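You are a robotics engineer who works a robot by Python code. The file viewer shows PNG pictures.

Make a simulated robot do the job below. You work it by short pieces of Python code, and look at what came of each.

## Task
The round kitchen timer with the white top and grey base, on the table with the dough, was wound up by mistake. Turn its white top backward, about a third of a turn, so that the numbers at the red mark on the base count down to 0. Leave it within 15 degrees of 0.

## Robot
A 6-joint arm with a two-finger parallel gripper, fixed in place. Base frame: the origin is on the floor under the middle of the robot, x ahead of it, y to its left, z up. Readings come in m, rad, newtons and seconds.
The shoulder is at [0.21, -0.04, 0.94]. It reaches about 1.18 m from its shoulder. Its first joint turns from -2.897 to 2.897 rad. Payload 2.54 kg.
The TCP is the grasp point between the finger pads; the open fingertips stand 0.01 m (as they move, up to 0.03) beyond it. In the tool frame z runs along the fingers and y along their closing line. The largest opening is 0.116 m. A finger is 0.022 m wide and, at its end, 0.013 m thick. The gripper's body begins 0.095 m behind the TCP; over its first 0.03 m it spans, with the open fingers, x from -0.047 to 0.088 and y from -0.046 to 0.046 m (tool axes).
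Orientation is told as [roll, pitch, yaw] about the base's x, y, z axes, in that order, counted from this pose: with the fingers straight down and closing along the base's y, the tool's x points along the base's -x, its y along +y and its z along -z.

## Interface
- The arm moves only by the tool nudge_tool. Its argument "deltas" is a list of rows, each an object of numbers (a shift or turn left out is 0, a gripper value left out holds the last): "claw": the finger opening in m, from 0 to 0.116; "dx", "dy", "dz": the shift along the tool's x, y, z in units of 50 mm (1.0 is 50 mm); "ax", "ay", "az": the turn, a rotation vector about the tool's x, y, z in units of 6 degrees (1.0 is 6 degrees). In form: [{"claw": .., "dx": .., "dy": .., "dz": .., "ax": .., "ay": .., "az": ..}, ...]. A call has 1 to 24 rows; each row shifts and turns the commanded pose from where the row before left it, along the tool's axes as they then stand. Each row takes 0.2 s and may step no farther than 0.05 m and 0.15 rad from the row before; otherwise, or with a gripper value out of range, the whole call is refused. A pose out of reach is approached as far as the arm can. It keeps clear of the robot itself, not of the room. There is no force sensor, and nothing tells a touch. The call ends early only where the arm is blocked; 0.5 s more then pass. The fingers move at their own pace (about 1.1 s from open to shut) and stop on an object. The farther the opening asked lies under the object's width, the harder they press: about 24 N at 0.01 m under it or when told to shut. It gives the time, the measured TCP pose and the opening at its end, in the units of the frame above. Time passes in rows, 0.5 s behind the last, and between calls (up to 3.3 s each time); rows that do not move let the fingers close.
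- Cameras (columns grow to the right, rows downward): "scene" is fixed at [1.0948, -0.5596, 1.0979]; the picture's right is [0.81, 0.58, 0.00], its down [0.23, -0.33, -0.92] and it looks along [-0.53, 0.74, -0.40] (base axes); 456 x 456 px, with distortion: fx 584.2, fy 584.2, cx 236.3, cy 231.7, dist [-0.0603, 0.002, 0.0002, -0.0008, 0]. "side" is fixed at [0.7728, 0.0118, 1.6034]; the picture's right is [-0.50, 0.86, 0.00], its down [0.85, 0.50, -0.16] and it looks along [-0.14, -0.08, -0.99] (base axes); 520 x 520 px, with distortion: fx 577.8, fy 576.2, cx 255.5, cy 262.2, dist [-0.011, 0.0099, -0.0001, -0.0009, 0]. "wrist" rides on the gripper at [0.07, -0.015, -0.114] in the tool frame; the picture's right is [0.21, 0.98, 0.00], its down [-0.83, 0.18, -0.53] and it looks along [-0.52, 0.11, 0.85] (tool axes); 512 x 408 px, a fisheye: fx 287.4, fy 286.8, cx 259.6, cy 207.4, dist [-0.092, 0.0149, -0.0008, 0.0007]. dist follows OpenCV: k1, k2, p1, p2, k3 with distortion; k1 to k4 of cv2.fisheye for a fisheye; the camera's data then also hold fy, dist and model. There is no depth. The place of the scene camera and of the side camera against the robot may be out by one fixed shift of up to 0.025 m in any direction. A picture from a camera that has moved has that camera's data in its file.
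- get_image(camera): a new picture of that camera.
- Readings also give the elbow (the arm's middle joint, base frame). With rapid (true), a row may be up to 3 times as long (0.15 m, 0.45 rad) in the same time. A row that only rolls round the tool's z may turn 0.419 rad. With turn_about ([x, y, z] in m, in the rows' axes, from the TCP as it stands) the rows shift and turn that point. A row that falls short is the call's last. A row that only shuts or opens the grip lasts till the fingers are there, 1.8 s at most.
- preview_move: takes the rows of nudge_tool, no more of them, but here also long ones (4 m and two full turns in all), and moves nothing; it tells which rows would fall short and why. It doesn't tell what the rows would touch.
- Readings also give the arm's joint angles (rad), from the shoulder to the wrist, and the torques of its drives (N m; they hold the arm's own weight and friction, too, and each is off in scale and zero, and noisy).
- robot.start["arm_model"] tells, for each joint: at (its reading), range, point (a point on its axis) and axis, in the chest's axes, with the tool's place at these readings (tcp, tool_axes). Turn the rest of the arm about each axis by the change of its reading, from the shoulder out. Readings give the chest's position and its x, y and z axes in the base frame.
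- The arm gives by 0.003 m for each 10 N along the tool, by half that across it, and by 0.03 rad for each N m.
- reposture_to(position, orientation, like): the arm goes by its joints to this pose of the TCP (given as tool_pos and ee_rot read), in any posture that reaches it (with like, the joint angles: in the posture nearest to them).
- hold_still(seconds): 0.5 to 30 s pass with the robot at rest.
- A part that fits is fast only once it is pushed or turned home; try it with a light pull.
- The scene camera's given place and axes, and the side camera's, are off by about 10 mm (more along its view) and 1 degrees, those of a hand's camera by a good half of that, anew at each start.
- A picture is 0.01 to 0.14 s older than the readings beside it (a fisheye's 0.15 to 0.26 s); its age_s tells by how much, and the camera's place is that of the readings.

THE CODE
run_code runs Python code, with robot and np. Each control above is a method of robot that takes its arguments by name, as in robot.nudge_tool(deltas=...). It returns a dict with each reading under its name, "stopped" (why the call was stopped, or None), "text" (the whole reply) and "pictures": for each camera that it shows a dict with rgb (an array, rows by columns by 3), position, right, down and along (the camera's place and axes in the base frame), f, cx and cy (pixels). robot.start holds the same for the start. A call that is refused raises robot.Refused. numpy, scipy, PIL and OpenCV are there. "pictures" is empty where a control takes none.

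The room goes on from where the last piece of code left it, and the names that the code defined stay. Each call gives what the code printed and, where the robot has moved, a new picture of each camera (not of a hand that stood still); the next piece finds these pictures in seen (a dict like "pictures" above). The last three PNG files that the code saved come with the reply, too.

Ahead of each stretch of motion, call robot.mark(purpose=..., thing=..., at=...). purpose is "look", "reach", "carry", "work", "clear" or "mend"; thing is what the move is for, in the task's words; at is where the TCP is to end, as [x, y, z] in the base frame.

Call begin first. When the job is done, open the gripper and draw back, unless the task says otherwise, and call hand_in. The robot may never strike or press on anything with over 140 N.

Request:
begin()

```text
The code runs in /workdir/runs/start0.
clock: 0.0
tool_pos: [0.4075, 0.1078, 0.9172]
ee_rot: [0.002, 0.0, 0.001]
finger_gap: 0.1161
joint angles: [-0.642, -0.494, 0.0, 2.011, 0.0, 1.569, 0.642]
joint torques: [-0.81, -1.01, 1.73, -15.11, -0.44, -0.05, -0.21]
elbow: [0.0392, -0.1688, 1.3319]
chest position: [0.2105, -0.0001, 0.9391]
chest axes: [[1.0, -0.0002, -0.0004], [0.0002, 1.0, 0.0002], [0.0004, -0.0002, 1.0]]
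at 0 s; pictures: scene, wrist, side
```

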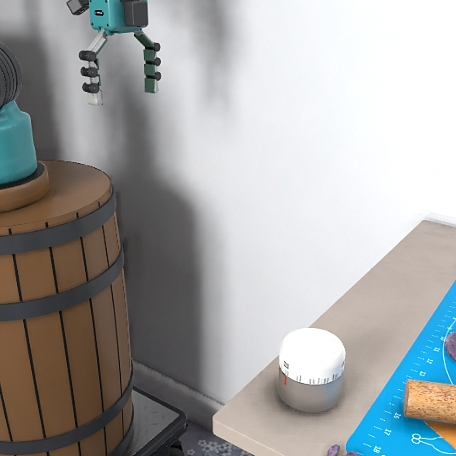

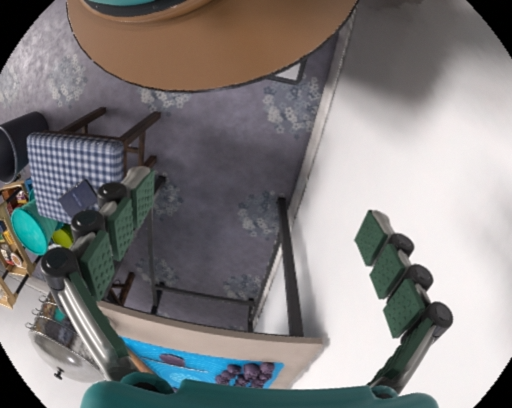

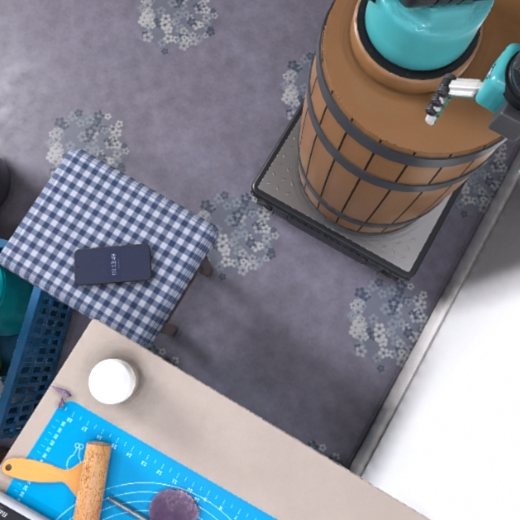

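```python
import cv2, json
from PIL import Image
S=robot.start
print(S.keys()); print(S['text']); print(S['arm_model'])
for k,p in S['pictures'].items():
    print(k,{a:b for a,b in p.items() if a!='rgb'})
def crop(p,x0,y0,x1,y1,s,name):
    im=p['rgb'] if isinstance(p,dict) else p
    Image.fromarray(im[y0:y1,x0:x1]).resize(((x1-x0)*s,(y1-y0)*s),Image.BICUBIC).save(name)
crop(S['pictures']['scene'],260,315,360,425,9,'a.png')
crop(S['pictures']['side'],70,340,160,430,9,'b.png')
```

```text
dict_keys(['stopped', 'text', 'clock', 'tool_pos', 'ee_rot', 'finger_gap', 'joint angles', 'joint torques', 'elbow', 'chest position', 'chest axes', 'pictures', 'arm_model'])
clock: 0.0
tool_pos: [0.4075, 0.1078, 0.9172]
ee_rot: [0.002, 0.0, 0.001]
finger_gap: 0.1161
joint angles: [-0.642, -0.494, 0.0, 2.011, 0.0, 1.569, 0.642]
joint torques: [-0.81, -1.01, 1.73, -15.11, -0.44, -0.05, -0.21]
elbow: [0.0392, -0.1688, 1.3319]
chest position: [0.2105, -0.0001, 0.9391]
chest axes: [[1.0, -0.0002, -0.0004], [0.0002, 1.0, 0.0002], [0.0004, -0.0002, 1.0]]
{'at': [-0.64193, -0.49375, 0.0, 2.01132, 0.00087, 1.5694, 0.64193], 'range': [[-2.86234, 2.86234], [-0.90757, 1.46608], [0.0, 0.0], [0.48869, 2.9147], [-2.86234, 2.86234], [-2.00713, 2.00713], [-3.00197, 3.00197]], 'point': [[-0.0003, -0.0398, -0.1592], [-0.0004, -0.0398, 0.0008], [-0.0512, -0.0777, 0.1184], [-0.1696, -0.166, 0.3928], [0.1165, 0.0477, 0.2245], [0.1966, 0.1076, 0.2245], [0.1966, 0.1077, 0.1595]], 'axis': [[0.0004, -0.0002, -1.0], [0.0, 0.0, 0.0], [0.0, 0.0, 0.0], [0.0, 0.0, 0.0], [0.801, 0.5987, 0.0002], [-0.5987, 0.801, 0.0004], [0.001, 0.0012, -1.0]], 'slides': [False, False, False, False, False, False, False], 'tcp': [0.1968, 0.1079, -0.0205], 'tool_axes': [[-1.0, 0.0, -0.001], [0.0, 1.0, 0.0012], [0.001, 0.0012, -1.0]]}
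scene {'position': array([ 1.0948, -0.5596,  1.0979]), 'right': array([0.8132, 0.5819, 0.    ]), 'down': array([ 0.2343, -0.3275, -0.9153]), 'along': array([-0.5327,  0.7444, -0.4027]), 'f': 584.2, 'cx': 236.3, 'cy': 231.7, 'fy': 584.2, 'dist': array([-0.0603,  0.002 ,  0.0002, -0.0008,  0.    ]), 'model': 'radial', 'age_s': 0.055}
wrist {'position': array([0.3382, 0.0914, 1.0318]), 'right': array([-0.2143,  0.9767,  0.0013]), 'down': array([0.826 , 0.1805, 0.534 ]), 'along': array([ 0.5213,  0.1156, -0.8455]), 'f': 287.4, 'cx': 259.6, 'cy': 207.4, 'fy': 286.8, 'dist': array([-0.092 ,  0.0149, -0.0008,  0.0007]), 'model': 'fisheye', 'age_s': 0.22}
side {'position': array([0.7728, 0.0118, 1.6034]), 'right': array([-0.5024,  0.8646,  0.    ]), 'down': array([ 0.8536,  0.496 , -0.1594]), 'along': array([-0.1379, -0.0801, -0.9872]), 'f': 577.8, 'cx': 255.5, 'cy': 262.2, 'fy': 576.2, 'dist': array([-0.011 ,  0.0099, -0.0001, -0.0009,  0.    ]), 'model': 'radial', 'age_s': 0.026}
at 0 s; pictures: a.png, b.png
```

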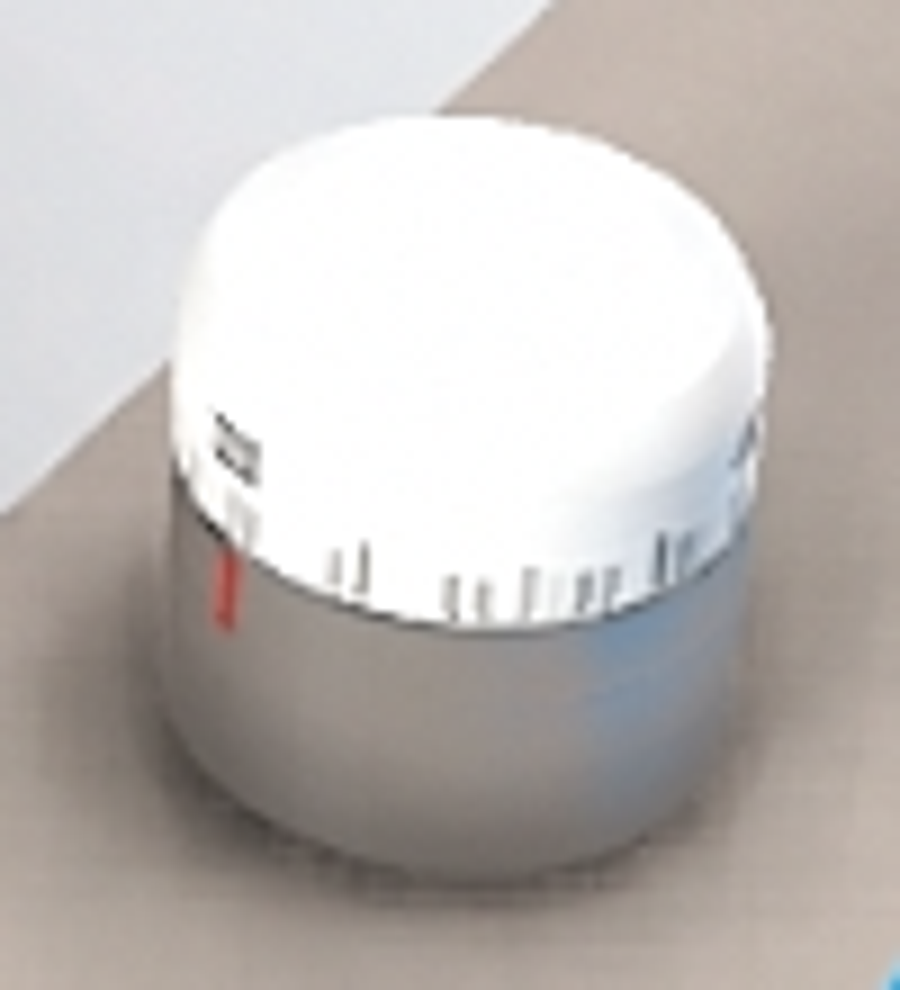

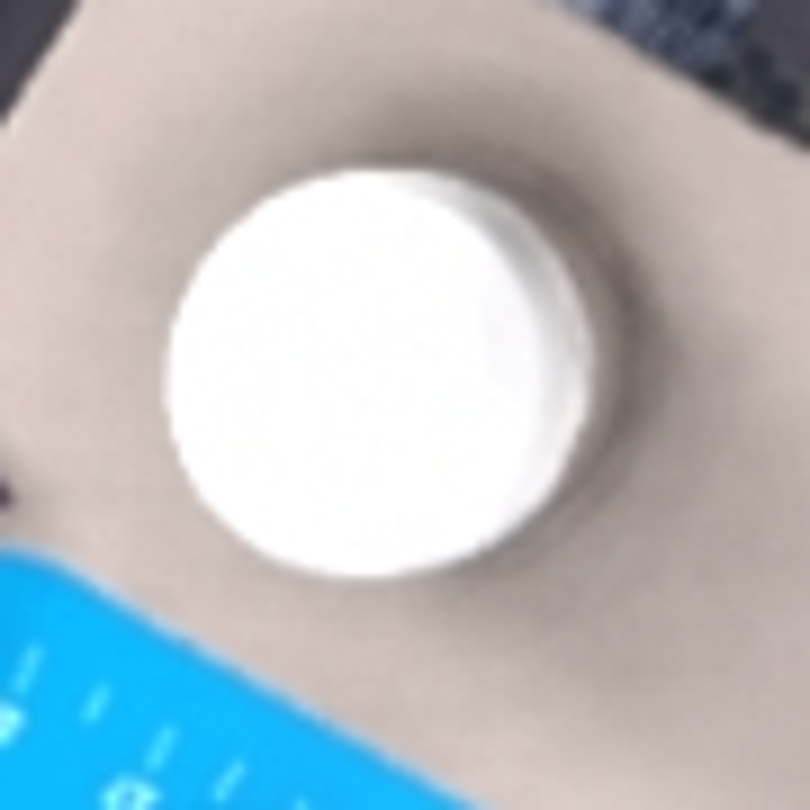

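```python
def getp(cam):
    r=robot.get_image(camera=cam); return r['pictures'][cam]
def avg(cam,n=8):
    ps=[getp(cam) for i in range(n)]
    p=dict(ps[0]); p['f32']=np.mean([q['rgb'].astype(np.float32) for q in ps],0); p['rgb']=p['f32'].round().astype(np.uint8); return p
def Kof(p): return np.array([[p['f'],0,p['cx']],[0,p['fy'],p['cy']],[0,0,1.]])
def Rof(p): return np.array([p['right'],p['down'],p['along']])
def ray(p,u,v):
    pt=np.array([[[u,v]]],float)
    if p['model']=='fisheye': n=cv2.fisheye.undistortPoints(pt,Kof(p),np.array(p['dist'],float))[0,0]
    else: n=cv2.undistortPoints(pt,Kof(p),np.array(p['dist'],float))[0,0]
    d=Rof(p).T@np.array([n[0],n[1],1]); return d/np.linalg.norm(d)
def proj(p,P):
    P=np.atleast_2d(P); C=(P-p['position'])@Rof(p).T
    if p['model']=='fisheye': uv,_=cv2.fisheye.projectPoints(C[None].copy(),np.zeros(3),np.zeros(3),Kof(p),np.array(p['dist'],float))
    else: uv,_=cv2.projectPoints(C.copy(),np.zeros(3),np.zeros(3),Kof(p),np.array(p['dist'],float))
    return uv.reshape(-1,2)
def tri(obs):
    A=np.zeros((3,3));b=np.zeros(3)
    for p,u,v in obs:
        d=ray(p,u,v);M=np.eye(3)-np.outer(d,d);A+=M;b+=M@p['position']
    X=np.linalg.solve(A,b)
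    return X,[np.round(proj(p,X)[0]-[u,v],1) for p,u,v in obs]
sc0=avg('scene'); sd0=avg('side'); wr0=avg('wrist',4)
print(tri([(sc0,312,345),(sd0,110,382)]))
print(tri([(sc0,213,417),(sd0,93,319)]))
im=sc0['f32'][320:420,265:360]
g=np.clip((im/255)**3*255,0,255).astype(np.uint8)
Image.fromarray(g).resize((950,1000),Image.LANCZOS).save('a.png')
crop(sc0,0,0,456,456,2,'b.png'); crop(sd0,0,0,520,520,2,'c.png')
print(robot.get_image(camera='side')['text'])
```

```text
(array([ 0.89782407, -0.14848194,  0.78606745]), [array([10. ,  0.2]), array([ 0.5, -6.8])])
(array([ 0.84286178, -0.23100861,  0.73176098]), [array([8.2, 0.6]), array([-0.2, -5. ])])
taken
at 0 s; pictures: a.png, b.png, c.png
```

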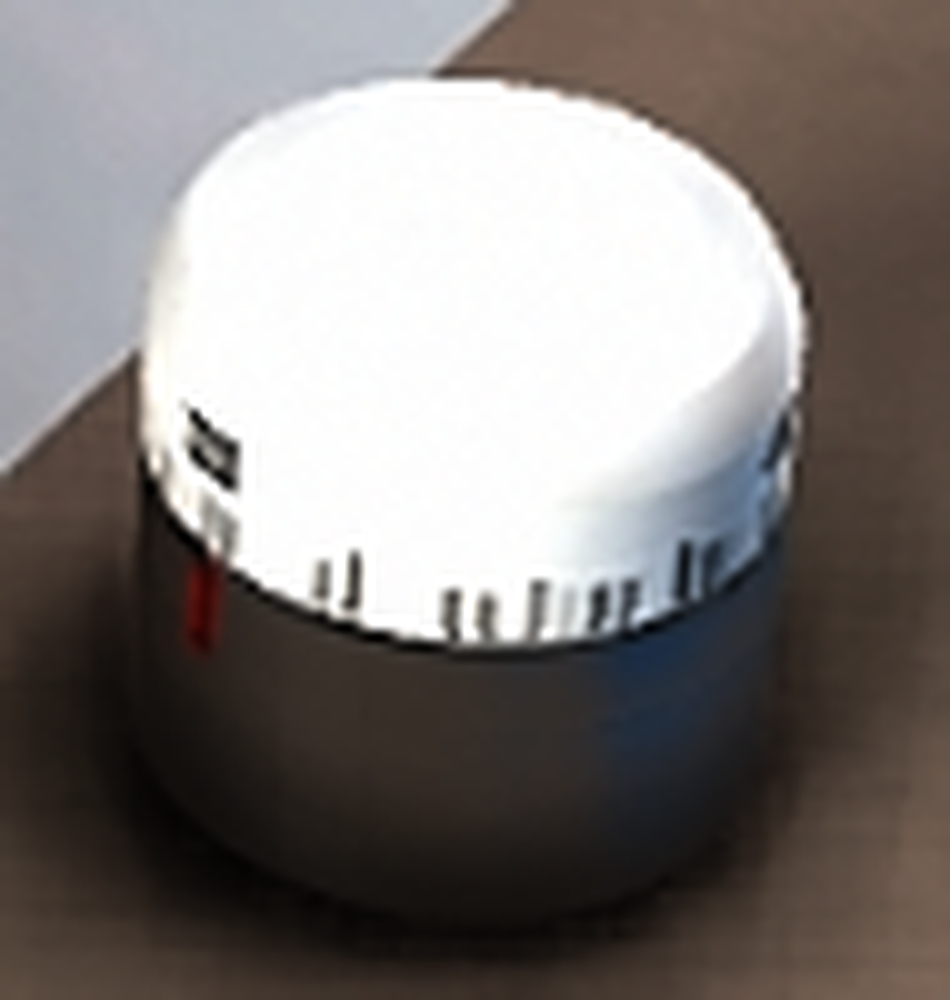

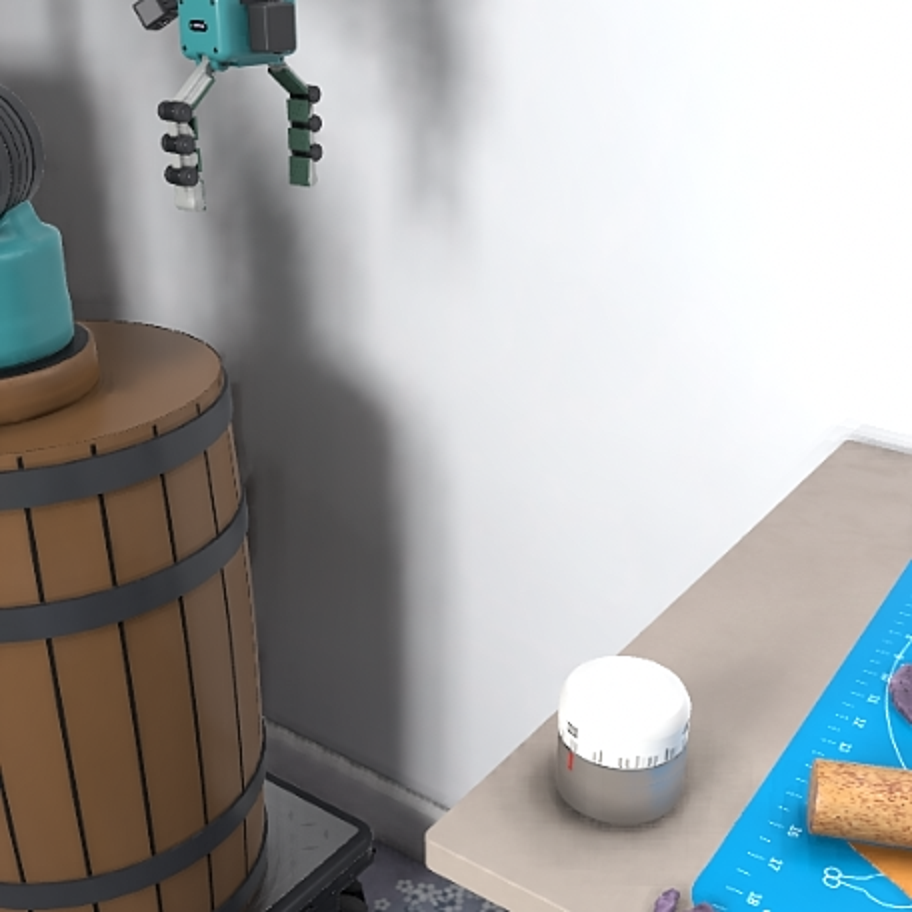

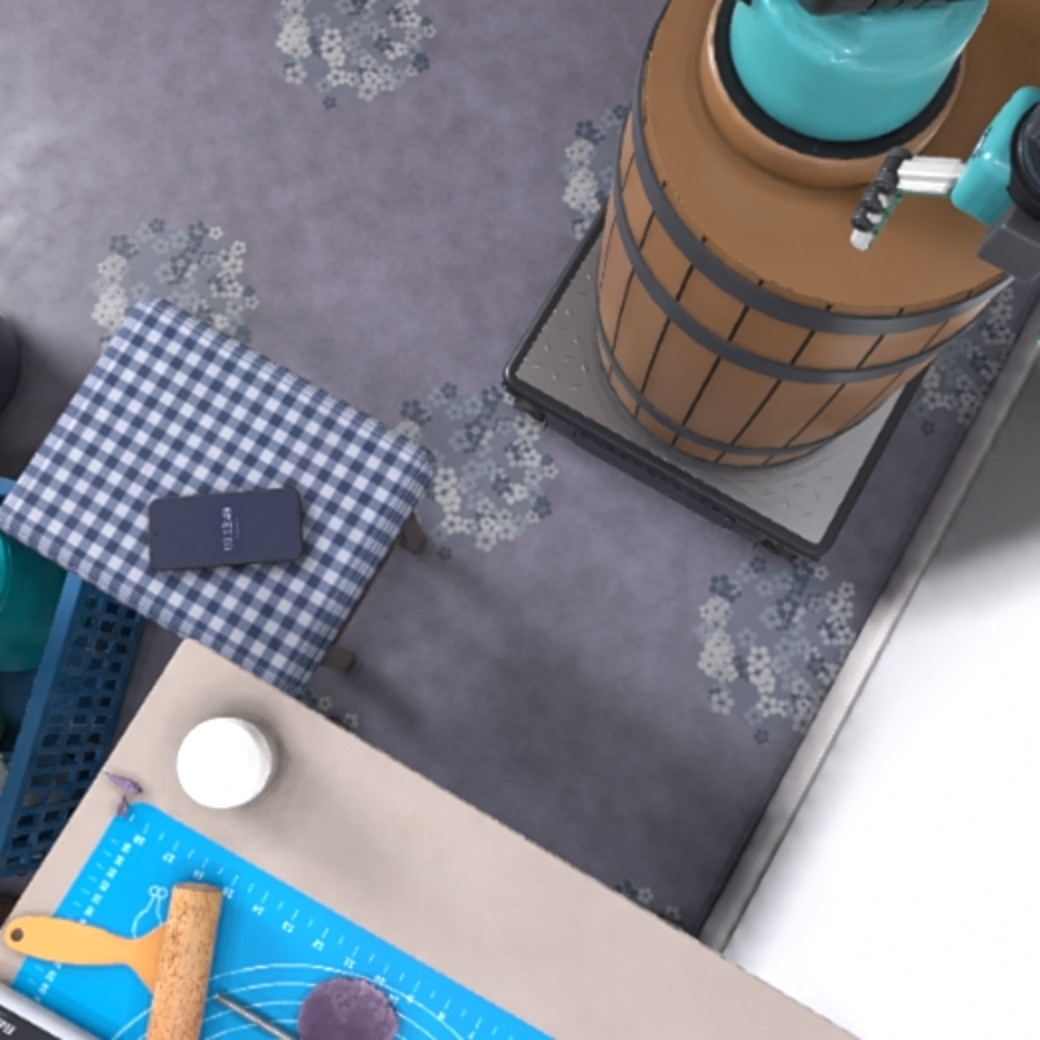

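```python
T=np.array(S['tool_pos'])
tips=np.array([T+[0,-0.0645,-0.01],T+[0,0.0645,-0.01]])
print(proj(sc0,tips),proj(sd0,tips),proj(wr0,tips))
crop(sc0,60,20,180,120,8,'a.png'); crop(sd0,410,50,520,190,7,'b.png')
# seam ellipse in scene
from scipy.optimize import least_squares
seam=np.array([(145,455),(170,515),(220,560),(300,605),(400,636),(500,647),(600,637),(690,603),(750,555),(785,500)])/10+[265,320]-0.5
def circ(c,r,n=360):
    a=np.radians(np.arange(n)*360/n); return np.c_[c[0]+r*np.cos(a),c[1]+r*np.sin(a),np.full(n,c[2])]
def res(x,z):
    uv=proj(sc0,circ([x[0],x[1],z],x[2],1440)); return [np.min(np.linalg.norm(uv-s,axis=1)) for s in seam]
for z in (0.755,0.762,0.77):
    f=least_squares(res,[0.89,-0.15,0.032],args=(z,),diff_step=1e-4); print(z,f.x,np.round(f.fun,2))
z=0.762; f=least_squares(res,[0.89,-0.15,0.032],args=(z,),diff_step=1e-4); scfit=(f.x[0],f.x[1],z,f.x[2])
def unwrap(p,fit,a0,a1,h0=-0.012,h1=0.03,s=6,key='f32'):
    cx,cy,z,r=fit
    A=np.radians(np.arange(a0,a1,1/s)); H=np.arange(h1,h0,-r*np.radians(1/s))
    AA,HH=np.meshgrid(A,H)
    P=np.c_[cx+r*np.cos(AA).ravel(),cy+r*np.sin(AA).ravel(),z+HH.ravel()]
    uv=proj(p,P).astype(np.float32).reshape(*AA.shape,2)
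    im=p[key] if key in p else p['rgb'].astype(np.float32)
    o=np.clip(cv2.remap(im,uv[...,0],uv[...,1],cv2.INTER_CUBIC),0,255)
    o=((o/255)**2*255).astype(np.uint8).copy()
    for a in range(int(np.ceil(a0/10)*10),a1,10):
        x=int((a-a0)*s); cv2.line(o,(x,o.shape[0]-12),(x,o.shape[0]),(255,255,0),1)
        if a%20==0: cv2.putText(o,str(a),(x-16,o.shape[0]-16),0,0.45,(255,255,0),1)
    return o
Image.fromarray(unwrap(sc0,scfit,-155,25)).save('c.png')
```

```text
[[100.68521515 111.87483097]
 [157.91707229  98.48367962]] [[420.76926973 117.28525596]
 [511.60352544 166.07121063]] [[139.36142038 172.60573601]
 [373.22158495 216.80324853]]
0.755 [ 0.88386555 -0.14113508  0.03102407] [0.08 0.24 0.1  0.15 0.07 0.16 0.18 0.06 0.27 0.16]
0.762 [ 0.88817666 -0.14967869  0.03038914] [0.08 0.24 0.1  0.15 0.06 0.16 0.18 0.06 0.28 0.16]
0.77 [ 0.89309726 -0.15944724  0.02966241] [0.08 0.24 0.1  0.16 0.06 0.16 0.18 0.06 0.27 0.17]
at 0 s; pictures: a.png, b.png, c.png
```

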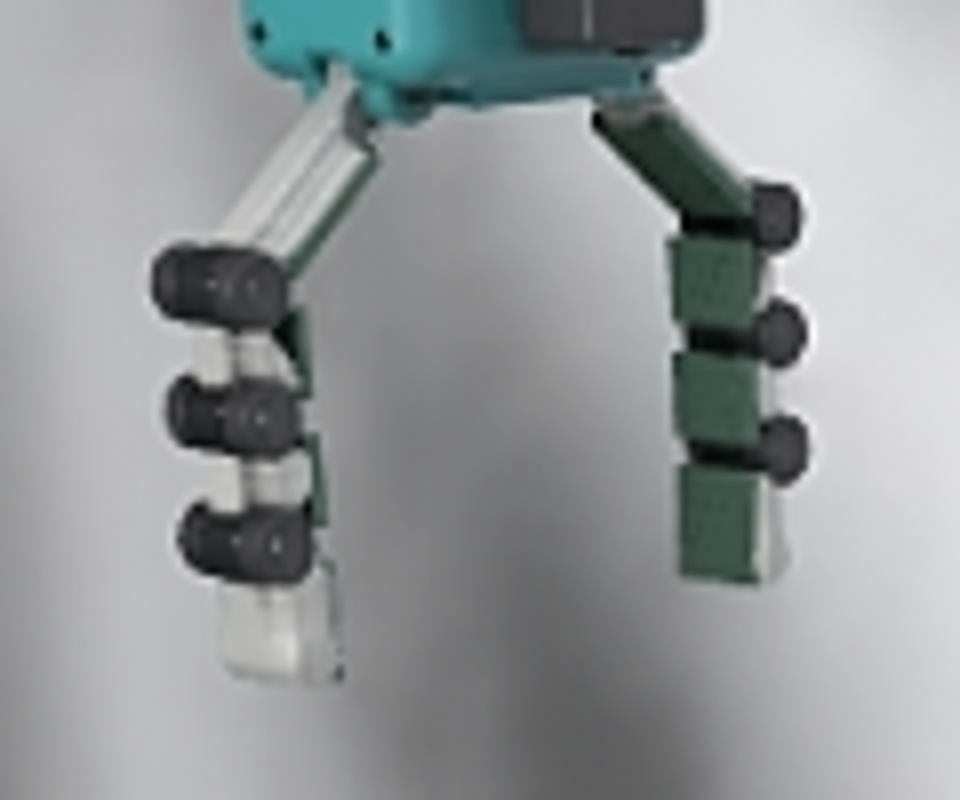

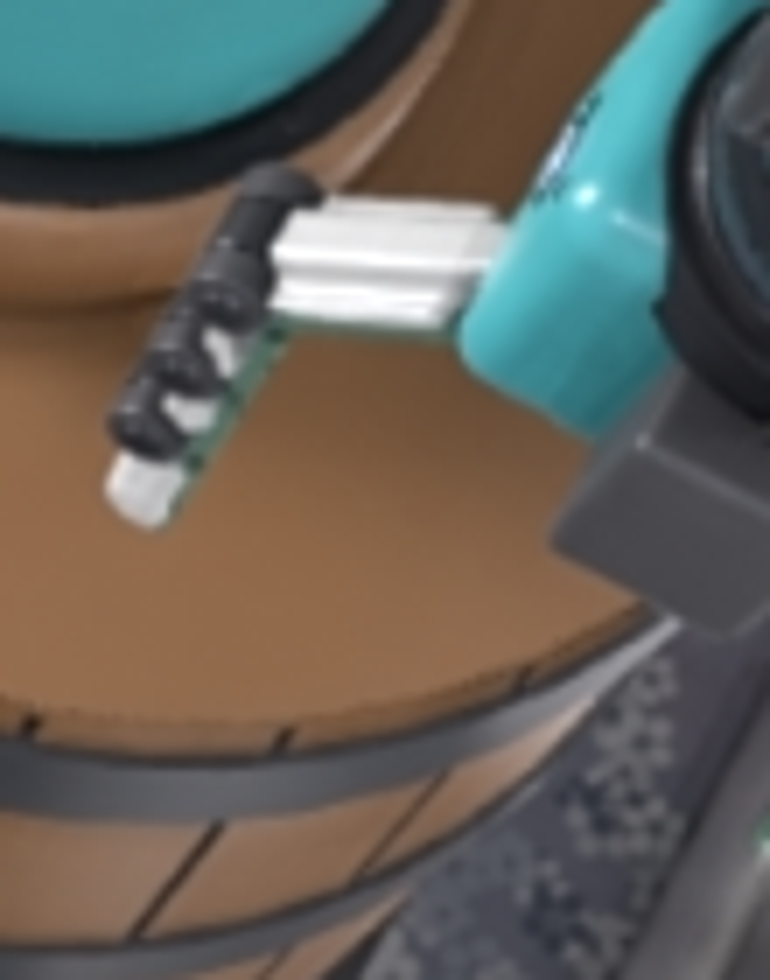

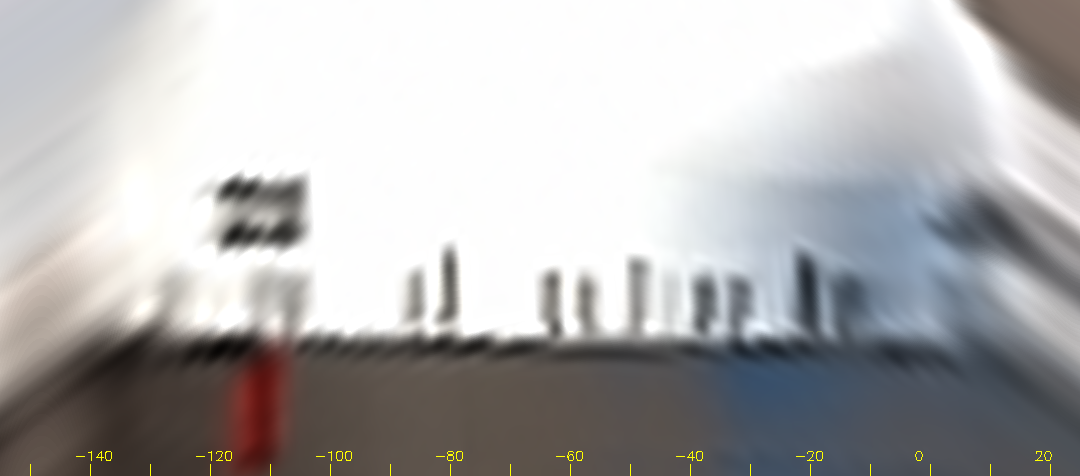

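```python
from scipy.spatial.transform import Rotation as Rot
def shifted(p,P,uv):
    q=dict(p); d=ray(p,*uv); t=(P-p['position'])@d; q['position']=p['position']+(P-(p['position']+t*d)); return q
scA=shifted(sc0,tips.mean(0),(123.2,98)); sdA=shifted(sd0,tips[0],(429.5,121.6))
print(scA['position']-sc0['position'],sdA['position']-sd0['position'])
print(tri([(scA,312,346),(sdA,109.5,381.5)])); print(tri([(scA,213,417),(sdA,93,319)]))
R0=np.diag([-1.,1,-1])
def Rrpy(r): return Rot.from_euler('xyz',r).as_matrix()@R0
def Ryaw(d): return Rrpy([0,0,np.radians(d)])
def rows_from(p0,Ra,poses,claws=None):
    rows=[];p=np.array(p0,float);R=Ra
    for i,(q,Q) in enumerate(poses):
        d=R.T@(np.array(q)-p)/0.05; a=Rot.from_matrix(R.T@Q).as_rotvec()/np.radians(6)
        r=dict(dx=d[0],dy=d[1],dz=d[2],ax=a[0],ay=a[1],az=a[2]); r={k:float(v) for k,v in r.items()}
        if claws is not None and claws[i] is not None: r['claw']=float(claws[i])
        rows.append(r);p=np.array(q);R=Q
    return rows
def ease(n): return (1-np.cos(np.pi*np.arange(1,n+1)/n))/2
def bez(pts,s):
    pts=[np.array(p,float) for p in pts]
    while len(pts)>1: pts=[a+(b-a)*s for a,b in zip(pts[:-1],pts[1:])]
    return pts[0]
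def slerp(Ra,Rb,s): return Ra@Rot.from_rotvec(Rot.from_matrix(Ra.T@Rb).as_rotvec()*s).as_matrix()
Ra=Rrpy(S['ee_rot']); P1=np.array([0.862,-0.122,0.855]); R1=Ryaw(-51)
ss=ease(18)
poses=[(bez([T,(T+P1)/2+[0,0,0.02],P1],s),slerp(Ra,R1,s)) for s in ss]
rows1=rows_from(T,Ra,poses,[None]*10+[0.088]*8)
print(max(np.linalg.norm([r['dx'],r['dy'],r['dz']]) for r in rows1))
print(robot.preview_move(deltas=rows1+[dict(dz=1.2,dx=-0.9),dict(az=-20)])['text'])
```

```text
[ 0.00919574  0.00668736 -0.01105736] [ 8.07955258e-05 -1.22311576e-02 -8.11638278e-04]
(array([ 0.90567645, -0.15808638,  0.78285507]), [array([ 0.6, -0. ]), array([ 0.1, -0.5])])
(array([ 0.85071042, -0.23777846,  0.73063279]), [array([-2.3, -0.2]), array([0.1, 1.3])])
0.8916985726965656
every row is in reach
at 0 s; pictures: scene, wrist, side
```

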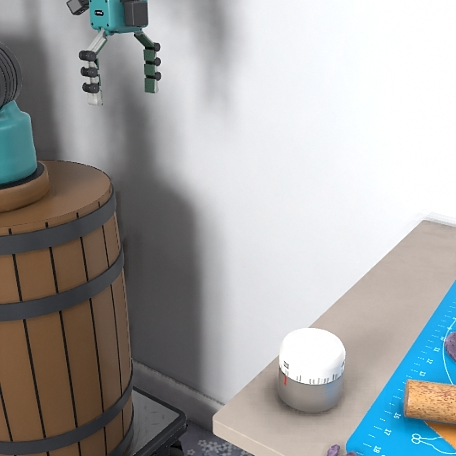

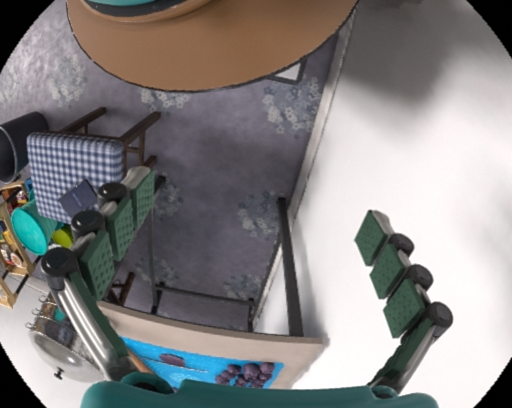

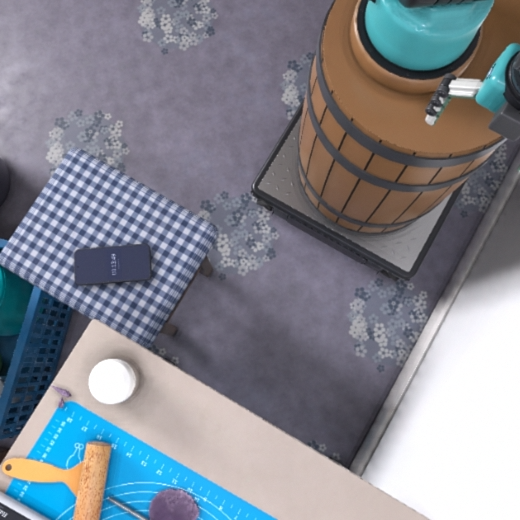

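```python
P1=np.array([0.866,-0.124,0.838])
poses=[(bez([T,(T+P1)/2+[0,0,0.03],P1],s),slerp(Ra,R1,s)) for s in ss]
rows1=rows_from(T,Ra,poses,[None]*10+[0.088]*8)
robot.mark(purpose='reach',thing="the kitchen timer's white top",at=P1.tolist())
r=robot.nudge_tool(deltas=rows1); print(r['text'])
sc1=avg('scene'); wr1=avg('wrist'); sd1=avg('side',3)
uv=proj(wr1,[0.9057,-0.158,0.775])[0]; print(uv)
u,v=uv.astype(int); crop(wr1,u-65,v-65,u+65,v+65,8,'a.png')
crop(sc1,200,180,400,430,4,'b.png')
```

```text
clock: 4.8
tool_pos: [0.8658, -0.1247, 0.84]
ee_rot: [0.002, 0.003, -0.886]
finger_gap: 0.088
joint angles: [0.127, 0.565, 0.0, 2.192, 0.002, 1.569, 0.757]
joint torques: [-1.23, -29.61, 1.49, -14.38, -0.43, -0.02, -0.23]
elbow: [0.4443, -0.0722, 1.3137]
joints allow a turn about the tool's z of: [2.094, -3.665]
chest position: [0.211, -0.0002, 0.939]
chest axes: [[1.0, 0.0, -0.001], [0.0, 1.0, 0.0005], [0.001, -0.0005, 1.0]]
[257.38774908 220.28230811]
at 5 s; pictures: scene, wrist, side, a.png, b.png
```

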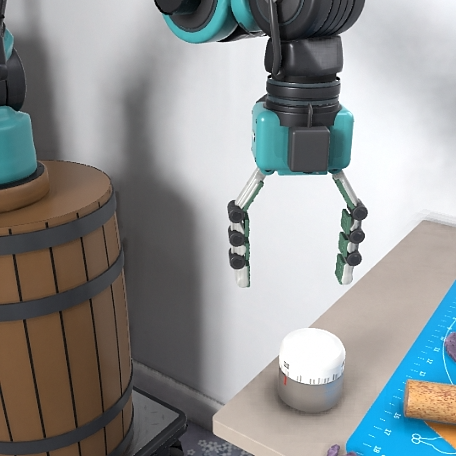

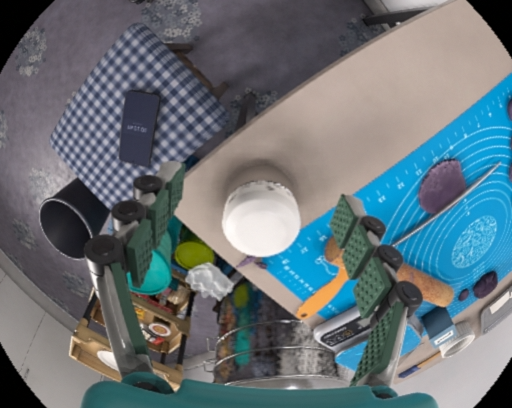

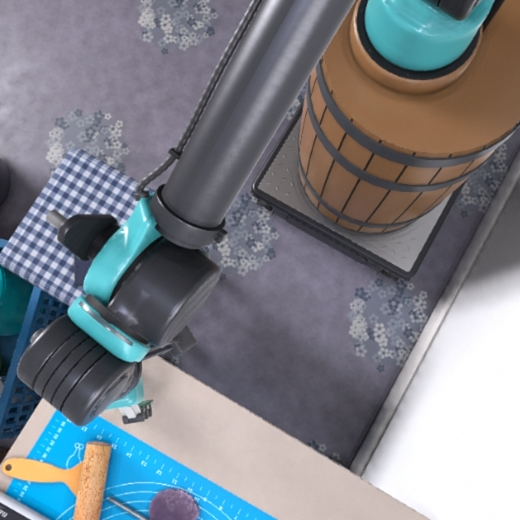

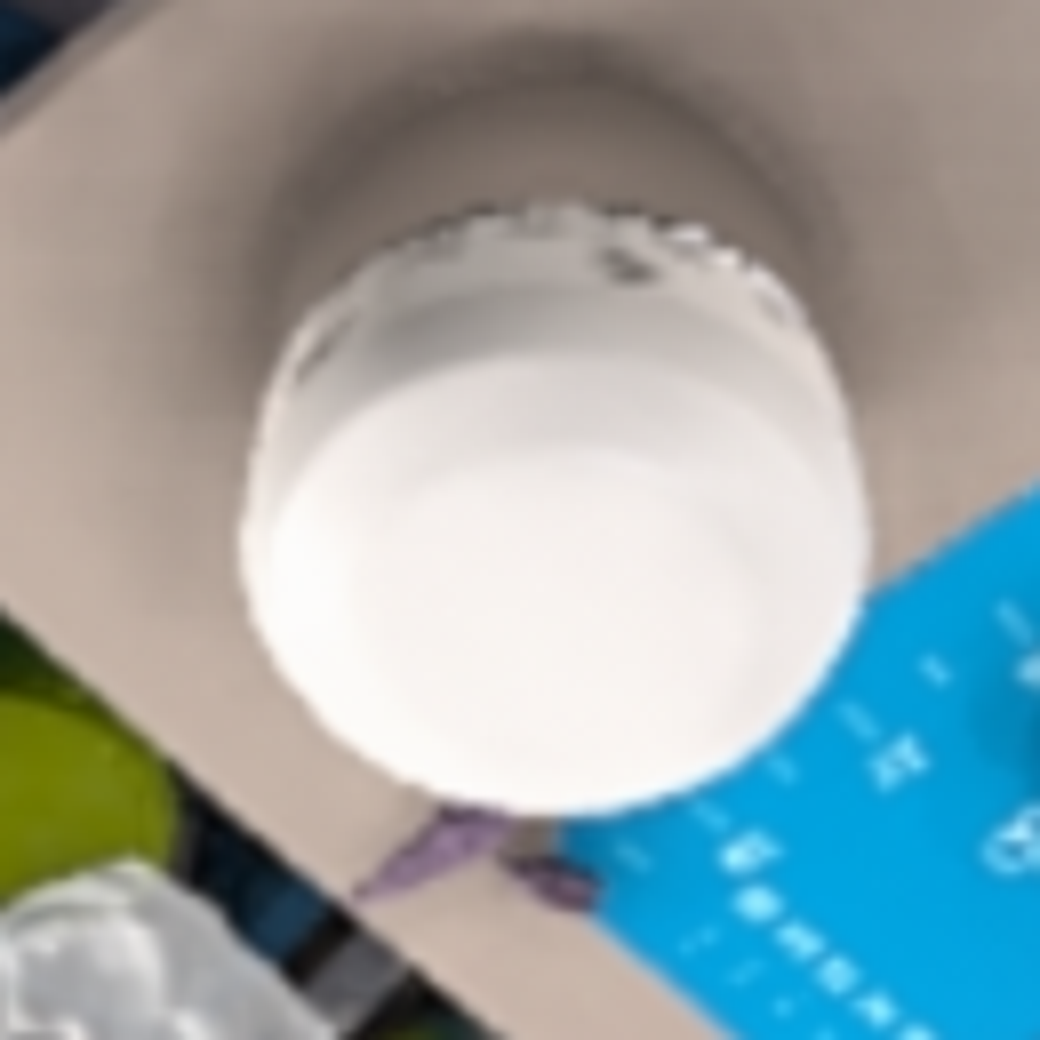

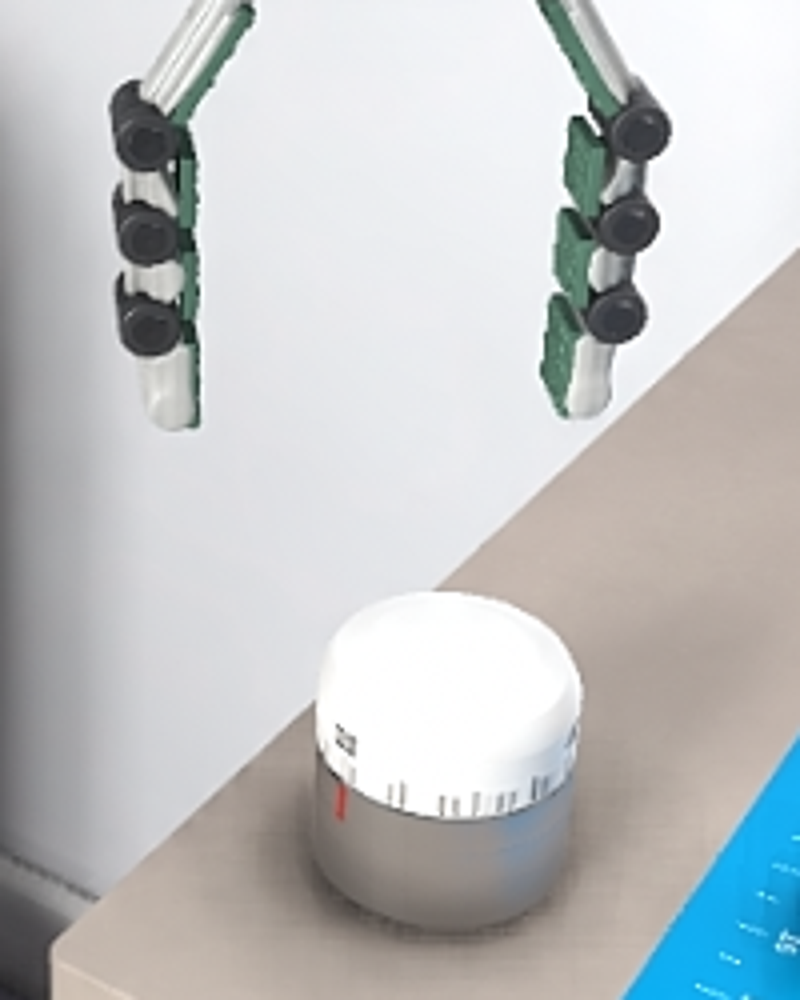

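```python
u0,v0=257-65,220-65
wseam=np.array([(285,350),(330,295),(400,243),(480,212),(560,201),(640,213),(710,232),(770,275),(815,335)])/8+[u0,v0]-0.5
def fitseam(p,pts,z,x0=(0.905,-0.158,0.031)):
    def res(x):
        uv=proj(p,circ([x[0],x[1],z],x[2],1440)); return [np.min(np.linalg.norm(uv-s,axis=1)) for s in pts]
    f=least_squares(res,x0,diff_step=1e-4); return (f.x[0],f.x[1],z,f.x[2]),np.round(f.fun,2)
for z in (0.75,0.755,0.76,0.765):
    print(np.round(fitseam(wr1,wseam,z)[0],4),np.round(fitseam(scA,seam,z)[0],4))
wfit=fitseam(wr1,wseam,0.757)[0]
Image.fromarray(np.clip(unwrap(wr1,wfit,50,230).astype(float)*1.4,0,255).astype(np.uint8)).save('a.png')
crop(wr1,130,130,400,270,4,'b.png')
crop(sc1,215,220,375,300,7,'c.png')
P1m=np.array(r['tool_pos']); R1m=Rrpy(r['ee_rot'])
for e in (0.01,0.015,0.02,0.025):
    c=np.array([P1m+R1m@[x,y,e] for y in(-0.044,0.044) for x in (-0.011,0.011)])
    print(e,np.round(proj(wr1,c),1).tolist(),np.round(proj(scA,c),1).tolist())
```

```text
[ 0.9149 -0.1613  0.75    0.0314] [ 0.8968 -0.1418  0.75    0.0305]
[ 0.9123 -0.1593  0.755   0.0306] [ 0.8999 -0.1479  0.755   0.03  ]
[ 0.9099 -0.1574  0.76    0.03  ] [ 0.9029 -0.154   0.76    0.0296]
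[ 0.9072 -0.1554  0.765   0.0291] [ 0.906  -0.1602  0.765   0.0291]
0.01 [[173.2, 200.2], [176.3, 162.6], [332.1, 229.4], [346.2, 196.2]] [[249.7, 280.3], [247.7, 269.2], [344.0, 277.2], [338.7, 266.3]]
0.015 [[175.5, 195.4], [178.8, 158.6], [330.4, 224.2], [343.9, 191.6]] [[249.6, 285.1], [247.7, 273.9], [343.6, 281.9], [338.3, 270.9]]
0.02 [[177.7, 190.9], [181.2, 154.9], [328.7, 219.3], [341.7, 187.1]] [[249.6, 289.8], [247.7, 278.5], [343.2, 286.6], [338.0, 275.5]]
0.025 [[179.9, 186.7], [183.5, 151.5], [327.1, 214.5], [339.5, 182.9]] [[249.5, 294.5], [247.6, 283.1], [342.8, 291.2], [337.6, 280.0]]
at 5 s; pictures: a.png, b.png, c.png
```

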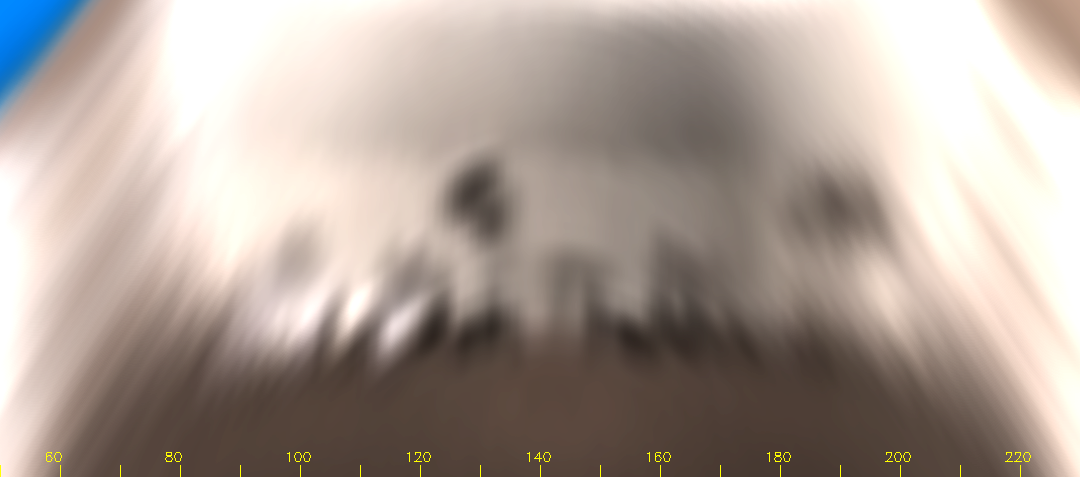

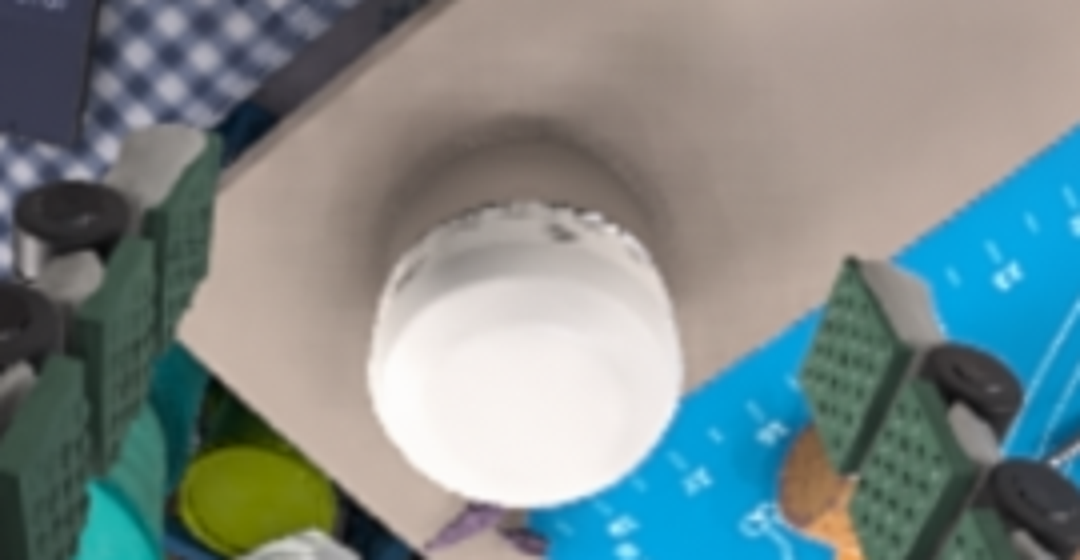

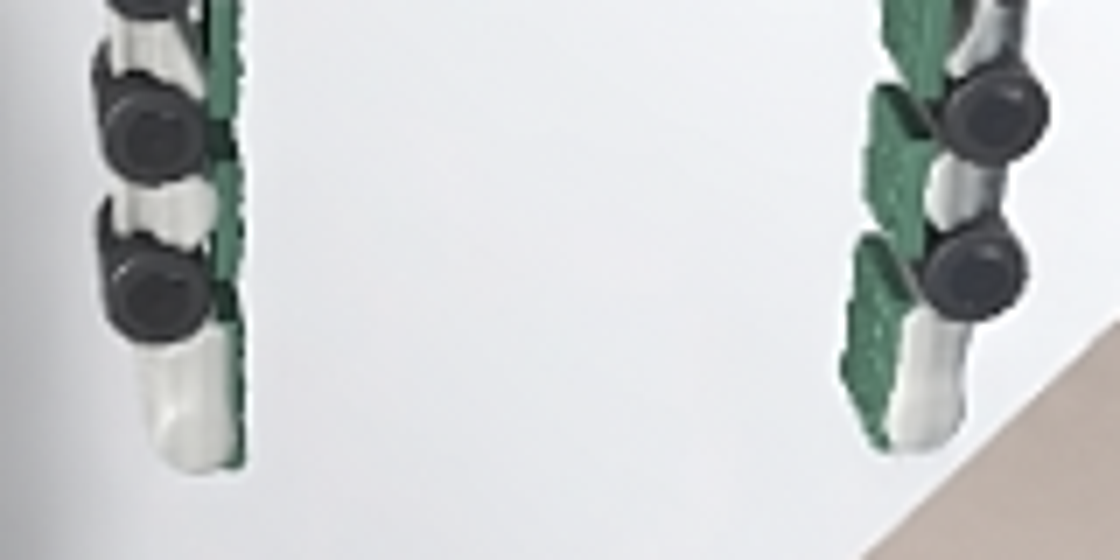

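```python
def tile(items,name,s=10,h=20,cols=5):
    ims=[]
    for p,u,v in items:
        M=np.array([[s,0,-(u-h)*s+0.],[0,s,-(v-h)*s]],float)
        o=cv2.warpAffine(p['rgb'],M,(2*h*s,2*h*s),flags=cv2.INTER_CUBIC)
        c=h*s
        for d in (1,-1):
            cv2.line(o,(c+d*6,c),(c+d*22,c),(255,0,0),1); cv2.line(o,(c,c+d*6),(c,c+d*22),(255,0,0),1)
        cv2.putText(o,f"{u:.1f},{v:.1f}",(3,14),0,0.5,(255,0,255),1)
        ims.append(o)
    while len(ims)%cols: ims.append(ims[0]*0)
    Image.fromarray(np.vstack([np.hstack(ims[i:i+cols]) for i in range(0,len(ims),cols)])).save(name)
tile([(wr0,155,170),(wr0,153,204),(wr0,370,210),(wr0,355,238),
      (wr1,184.5,164),(wr1,181.2,198.2),(wr1,342,194),(wr1,329.5,224),
      (sc0,144.5,91.5),(sc0,154,92.3),(sc0,102.5,104),(sd0,433,124),
      (sc1,249.3,286.3),(sc1,340.5,283.5),(sc1,334.7,273),(sd1,150,410)],'a.png',s=8,h=15,cols=4)
tile([(sc0,213,417),(sd0,93,319),(wr1,175,213),(sc0,423,220),(wr0,323,343),(sc0,347,445),(sd0,68,402),(wr1,262,259)],'b.png',s=8,h=15,cols=4)
```

```text
at 5 s; pictures: a.png, b.png
```

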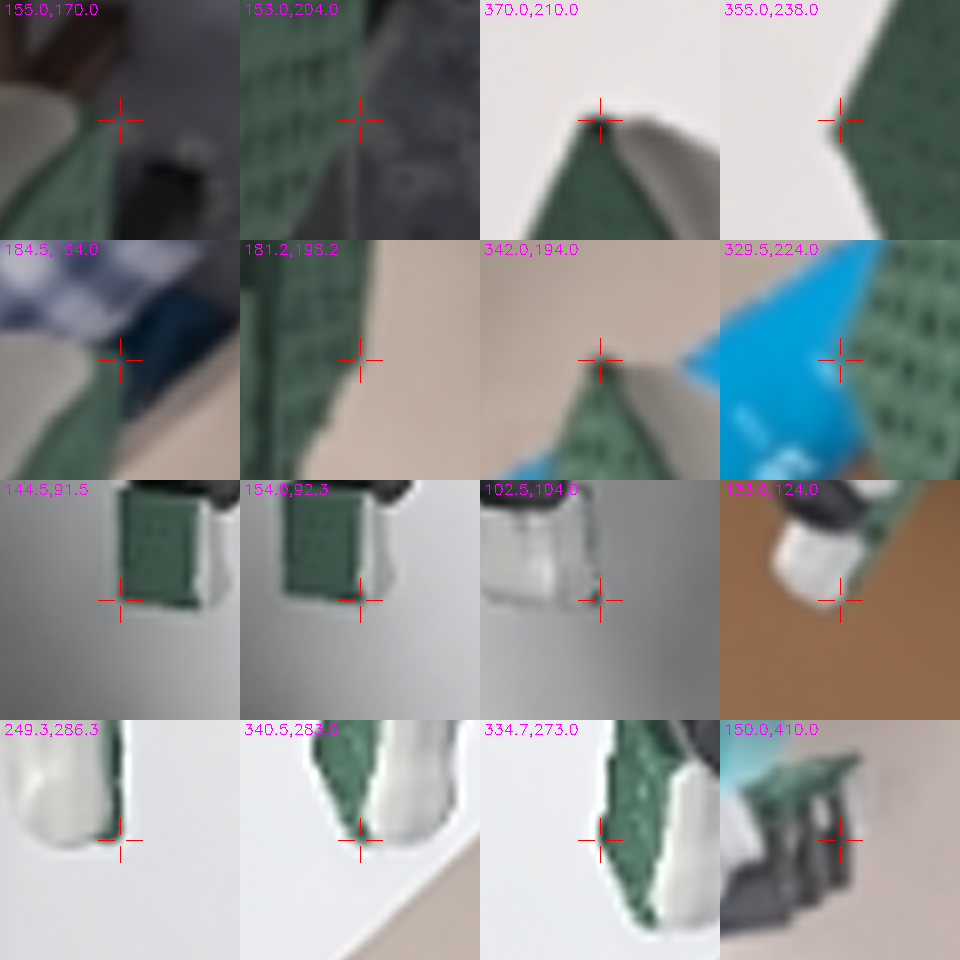

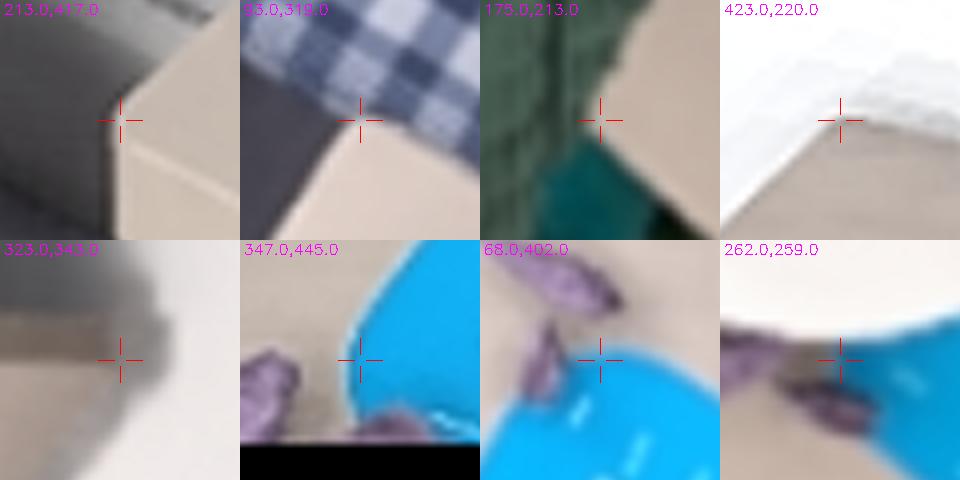

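```python
from scipy.spatial import ConvexHull
Tm0=T; Rm0=Ra
def adj(p,x,Rt=None):
    q=dict(p); t=np.array(x[:3]); w=np.array(x[3:6])
    if Rt is not None: t=Rt@t; w=Rt@w
    D=Rot.from_rotvec(w).as_matrix(); q['position']=p['position']+t
    for k in('right','down','along'): q[k]=D@p[k]
    return q
def hulld(uv,pts):
    eq=ConvexHull(uv).equations; return (pts@eq[:,:2].T+eq[:,2]).max(1)
sc_out=np.array([(140,400),(146,300),(175,210),(230,140),(320,92),(430,76),(550,88),(660,130),(745,200),(795,280),(806,340),(795,480),(780,680),(700,850),(600,910),(480,930),(350,905),(220,835),(145,720)])/10+[265,320]-0.5
sd_out=np.array([(165,385),(190,280),(260,205),(380,168),(490,195),(565,275),(595,370),(570,465),(490,545),(365,578),(260,550),(190,475)])/9+[70,340]-0.5
wr_out=np.array([(240,545),(262,420),(270,655),(340,740),(440,797),(570,815),(690,795),(790,725),(850,635),(870,540),(850,420)])/8+[u0,v0]-0.5
def model(c,zt,zs,r,h1,h2,r2):
    rings=[circ([c[0],c[1],zt+0.001],r,90),circ([c[0],c[1],zs],r,90)]
    for a in np.linspace(0,np.pi/2,7): rings.append(circ([c[0],c[1],zs+h1+(h2-h1)*np.sin(a)],r2+(r-r2)*np.cos(a),90))
    return np.vstack(rings)
def ringd(p,c,r,pts):
    o=[]
    for u,v in pts:
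        d=ray(p,u,v); t=(c[2]-p['position'][2])/d[2]; X=p['position']+t*d
        o.append((np.hypot(*(X-c)[:2])-r)*p['f']/t*0.7)
    return np.array(o)
def bres(x,show=False):
    xs,xd,xw=x[0:6],x[6:12],x[12:18]; e0,e1,w=x[18:21]; c=x[21:23]; zt,zs,rr,h1,h2,r2=x[23:29]; A=np.r_[x[29:31],zt]; B=np.r_[x[31:33],zt]
    s=adj(sc0,xs); d=adj(sd0,xd); w0=adj(wr0,xw,Rm0); w1=adj(wr1,xw,R1m)
    k0=lambda sx,sy: Tm0+Rm0@[sx*w,sy*0.058,e0]; k1=lambda sx,sy: P1m+R1m@[sx*w,sy*0.044,e1]
    ob=[(w0,k0(1,-1),(155,170),1),(w0,k0(-1,-1),(152.5,204),1.5),(w0,k0(1,1),(368.5,209.5),1),(w0,k0(-1,1),(354,239),1),
        (w1,k1(1,-1),(185,163.5),1),(w1,k1(-1,-1),(181.2,198.2),1),(w1,k1(1,1),(341.5,193.5),1),(w1,k1(-1,1),(329.3,224.5),1),
        (s,k0(1,1),(144.5,91.5),.7),(s,k0(-1,1),(154,92.8),.7),(s,k0(-1,-1),(102.5,104.3),.7),(d,k0(-1,-1),(433.3,123.5),1.5),
        (s,k1(-1,-1),(249.3,286.3),.7),(s,k1(-1,1),(340.3,283.7),.7),(s,k1(1,1),(334.7,273.3),.7),
        (s,A,(212,416.5),1),(d,A,(92.5,318),1),(w1,A,(172,213),1.5),(s,B,(422.5,219.5),1),(w0,B,(323.5,343),1.5)]
    R_=[(proj(p,X)[0]-uv)/sg for p,X,uv,sg in ob]
    M=model(c,zt,zs,rr,h1,h2,r2); cs=np.r_[c,zs]
    R_+=[hulld(proj(s,M),sc_out),hulld(proj(d,M),sd_out),hulld(proj(w1,M),wr_out),ringd(s,cs,rr,seam),ringd(w1,cs,rr,wseam)]
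    R_+=[xs[:3]/0.015,xs[3:]/0.015,xd[:3]/0.015,xd[3:]/0.015,xw[:3]/0.005,xw[3:]/0.008,[(e0-0.01)/0.002,(w-0.011)/0.001]]
    if show:
        for a in R_: print(np.round(a,1))
    return np.concatenate(R_)
x0=np.r_[np.zeros(18),0.01,0.02,0.011,0.907,-0.158,0.731,0.762,0.03,0.014,0.026,0.018,0.85,-0.238,0.85,0.3]
fb=least_squares(bres,x0,x_scale=0.01); xb=fb.x; bres(xb,True)
sd_=np.sqrt(np.diag(np.linalg.inv(fb.jac.T@fb.jac)))
for n,a,b in zip('e0 e1 w cx cy zt zs r h1 h2 r2 Ax Ay Bx By'.split(),xb[18:],sd_[18:]): print(n,round(a,4),round(b,4))
print(np.round(xb[:18].reshape(3,6),4))
```

```text
[-1.  -1.3]
[0.6 0.2]
[ 1.7 -1.1]
[ 2.  -0.1]
[-0.3  1.4]
[0.7 0.2]
[-2.   0.7]
[-1.7 -0.2]
[0.2 0.3]
[-0.1  0.3]
[ 0.2 -0.5]
[-0.   1.1]
[-0.4  0.1]
[-0.2  0.1]
[0.8 0.1]
[1.8 0.3]
[-3.   2.8]
[-5.1 -4.8]
[-0.2 -0.3]
[-0.1  1.2]
[-0.2 -0.3 -0.8 -0.1  0.1 -0.1 -0.3 -0.5 -0.9 -0.4 -0.2  0.2  0.7 -0.4
  0.8  1.2  0.5 -0.5 -1.6]
[-1.  -0.9 -0.7  0.2 -1.7 -3.3 -2.2 -1.1  0.6  0.6 -0.3 -1. ]
[1.3 1.1 1.  0.5 0.6 0.4 0.9 0.  0.1 0.1 0.2]
[-0.4 -0.1 -0.4 -0.5 -0.4 -0.3 -0.4 -0.6 -0.8 -0.4]
[0.9 0.6 0.7 0.9 1.1 0.8 1.3 0.8 0.2]
[ 1.1 -0.5 -0.9]
[ 0.6 -0.1 -0.1]
[ 0.1  0.  -1. ]
[-0.9  0.1  0.4]
[ 1.3 -0.1 -0. ]
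[ 0.5 -0.   1.5]
[-0.2 -0.2]
e0 0.0095 0.0018
e1 0.0233 0.002
w 0.0108 0.0002
cx 0.9075 0.0005
cy -0.157 0.0006
zt 0.7232 0.0022
zs 0.7546 0.0021
r 0.0307 0.0003
h1 0.0163 0.0018
h2 0.0321 0.0053
r2 -0.0067 0.0251
Ax 0.8559 0.001
Ay -0.2397 0.0012
Bx 0.8461 0.0023
By 0.3406 0.0041
[[ 0.0162 -0.0071 -0.0132  0.0089 -0.0021 -0.0014]
 [ 0.0022  0.0004 -0.0157 -0.0138  0.0014  0.0056]
 [ 0.0067 -0.0005 -0.0002  0.0036 -0.0004  0.0118]]
at 5 s; pictures: none, as the robot has not moved
```

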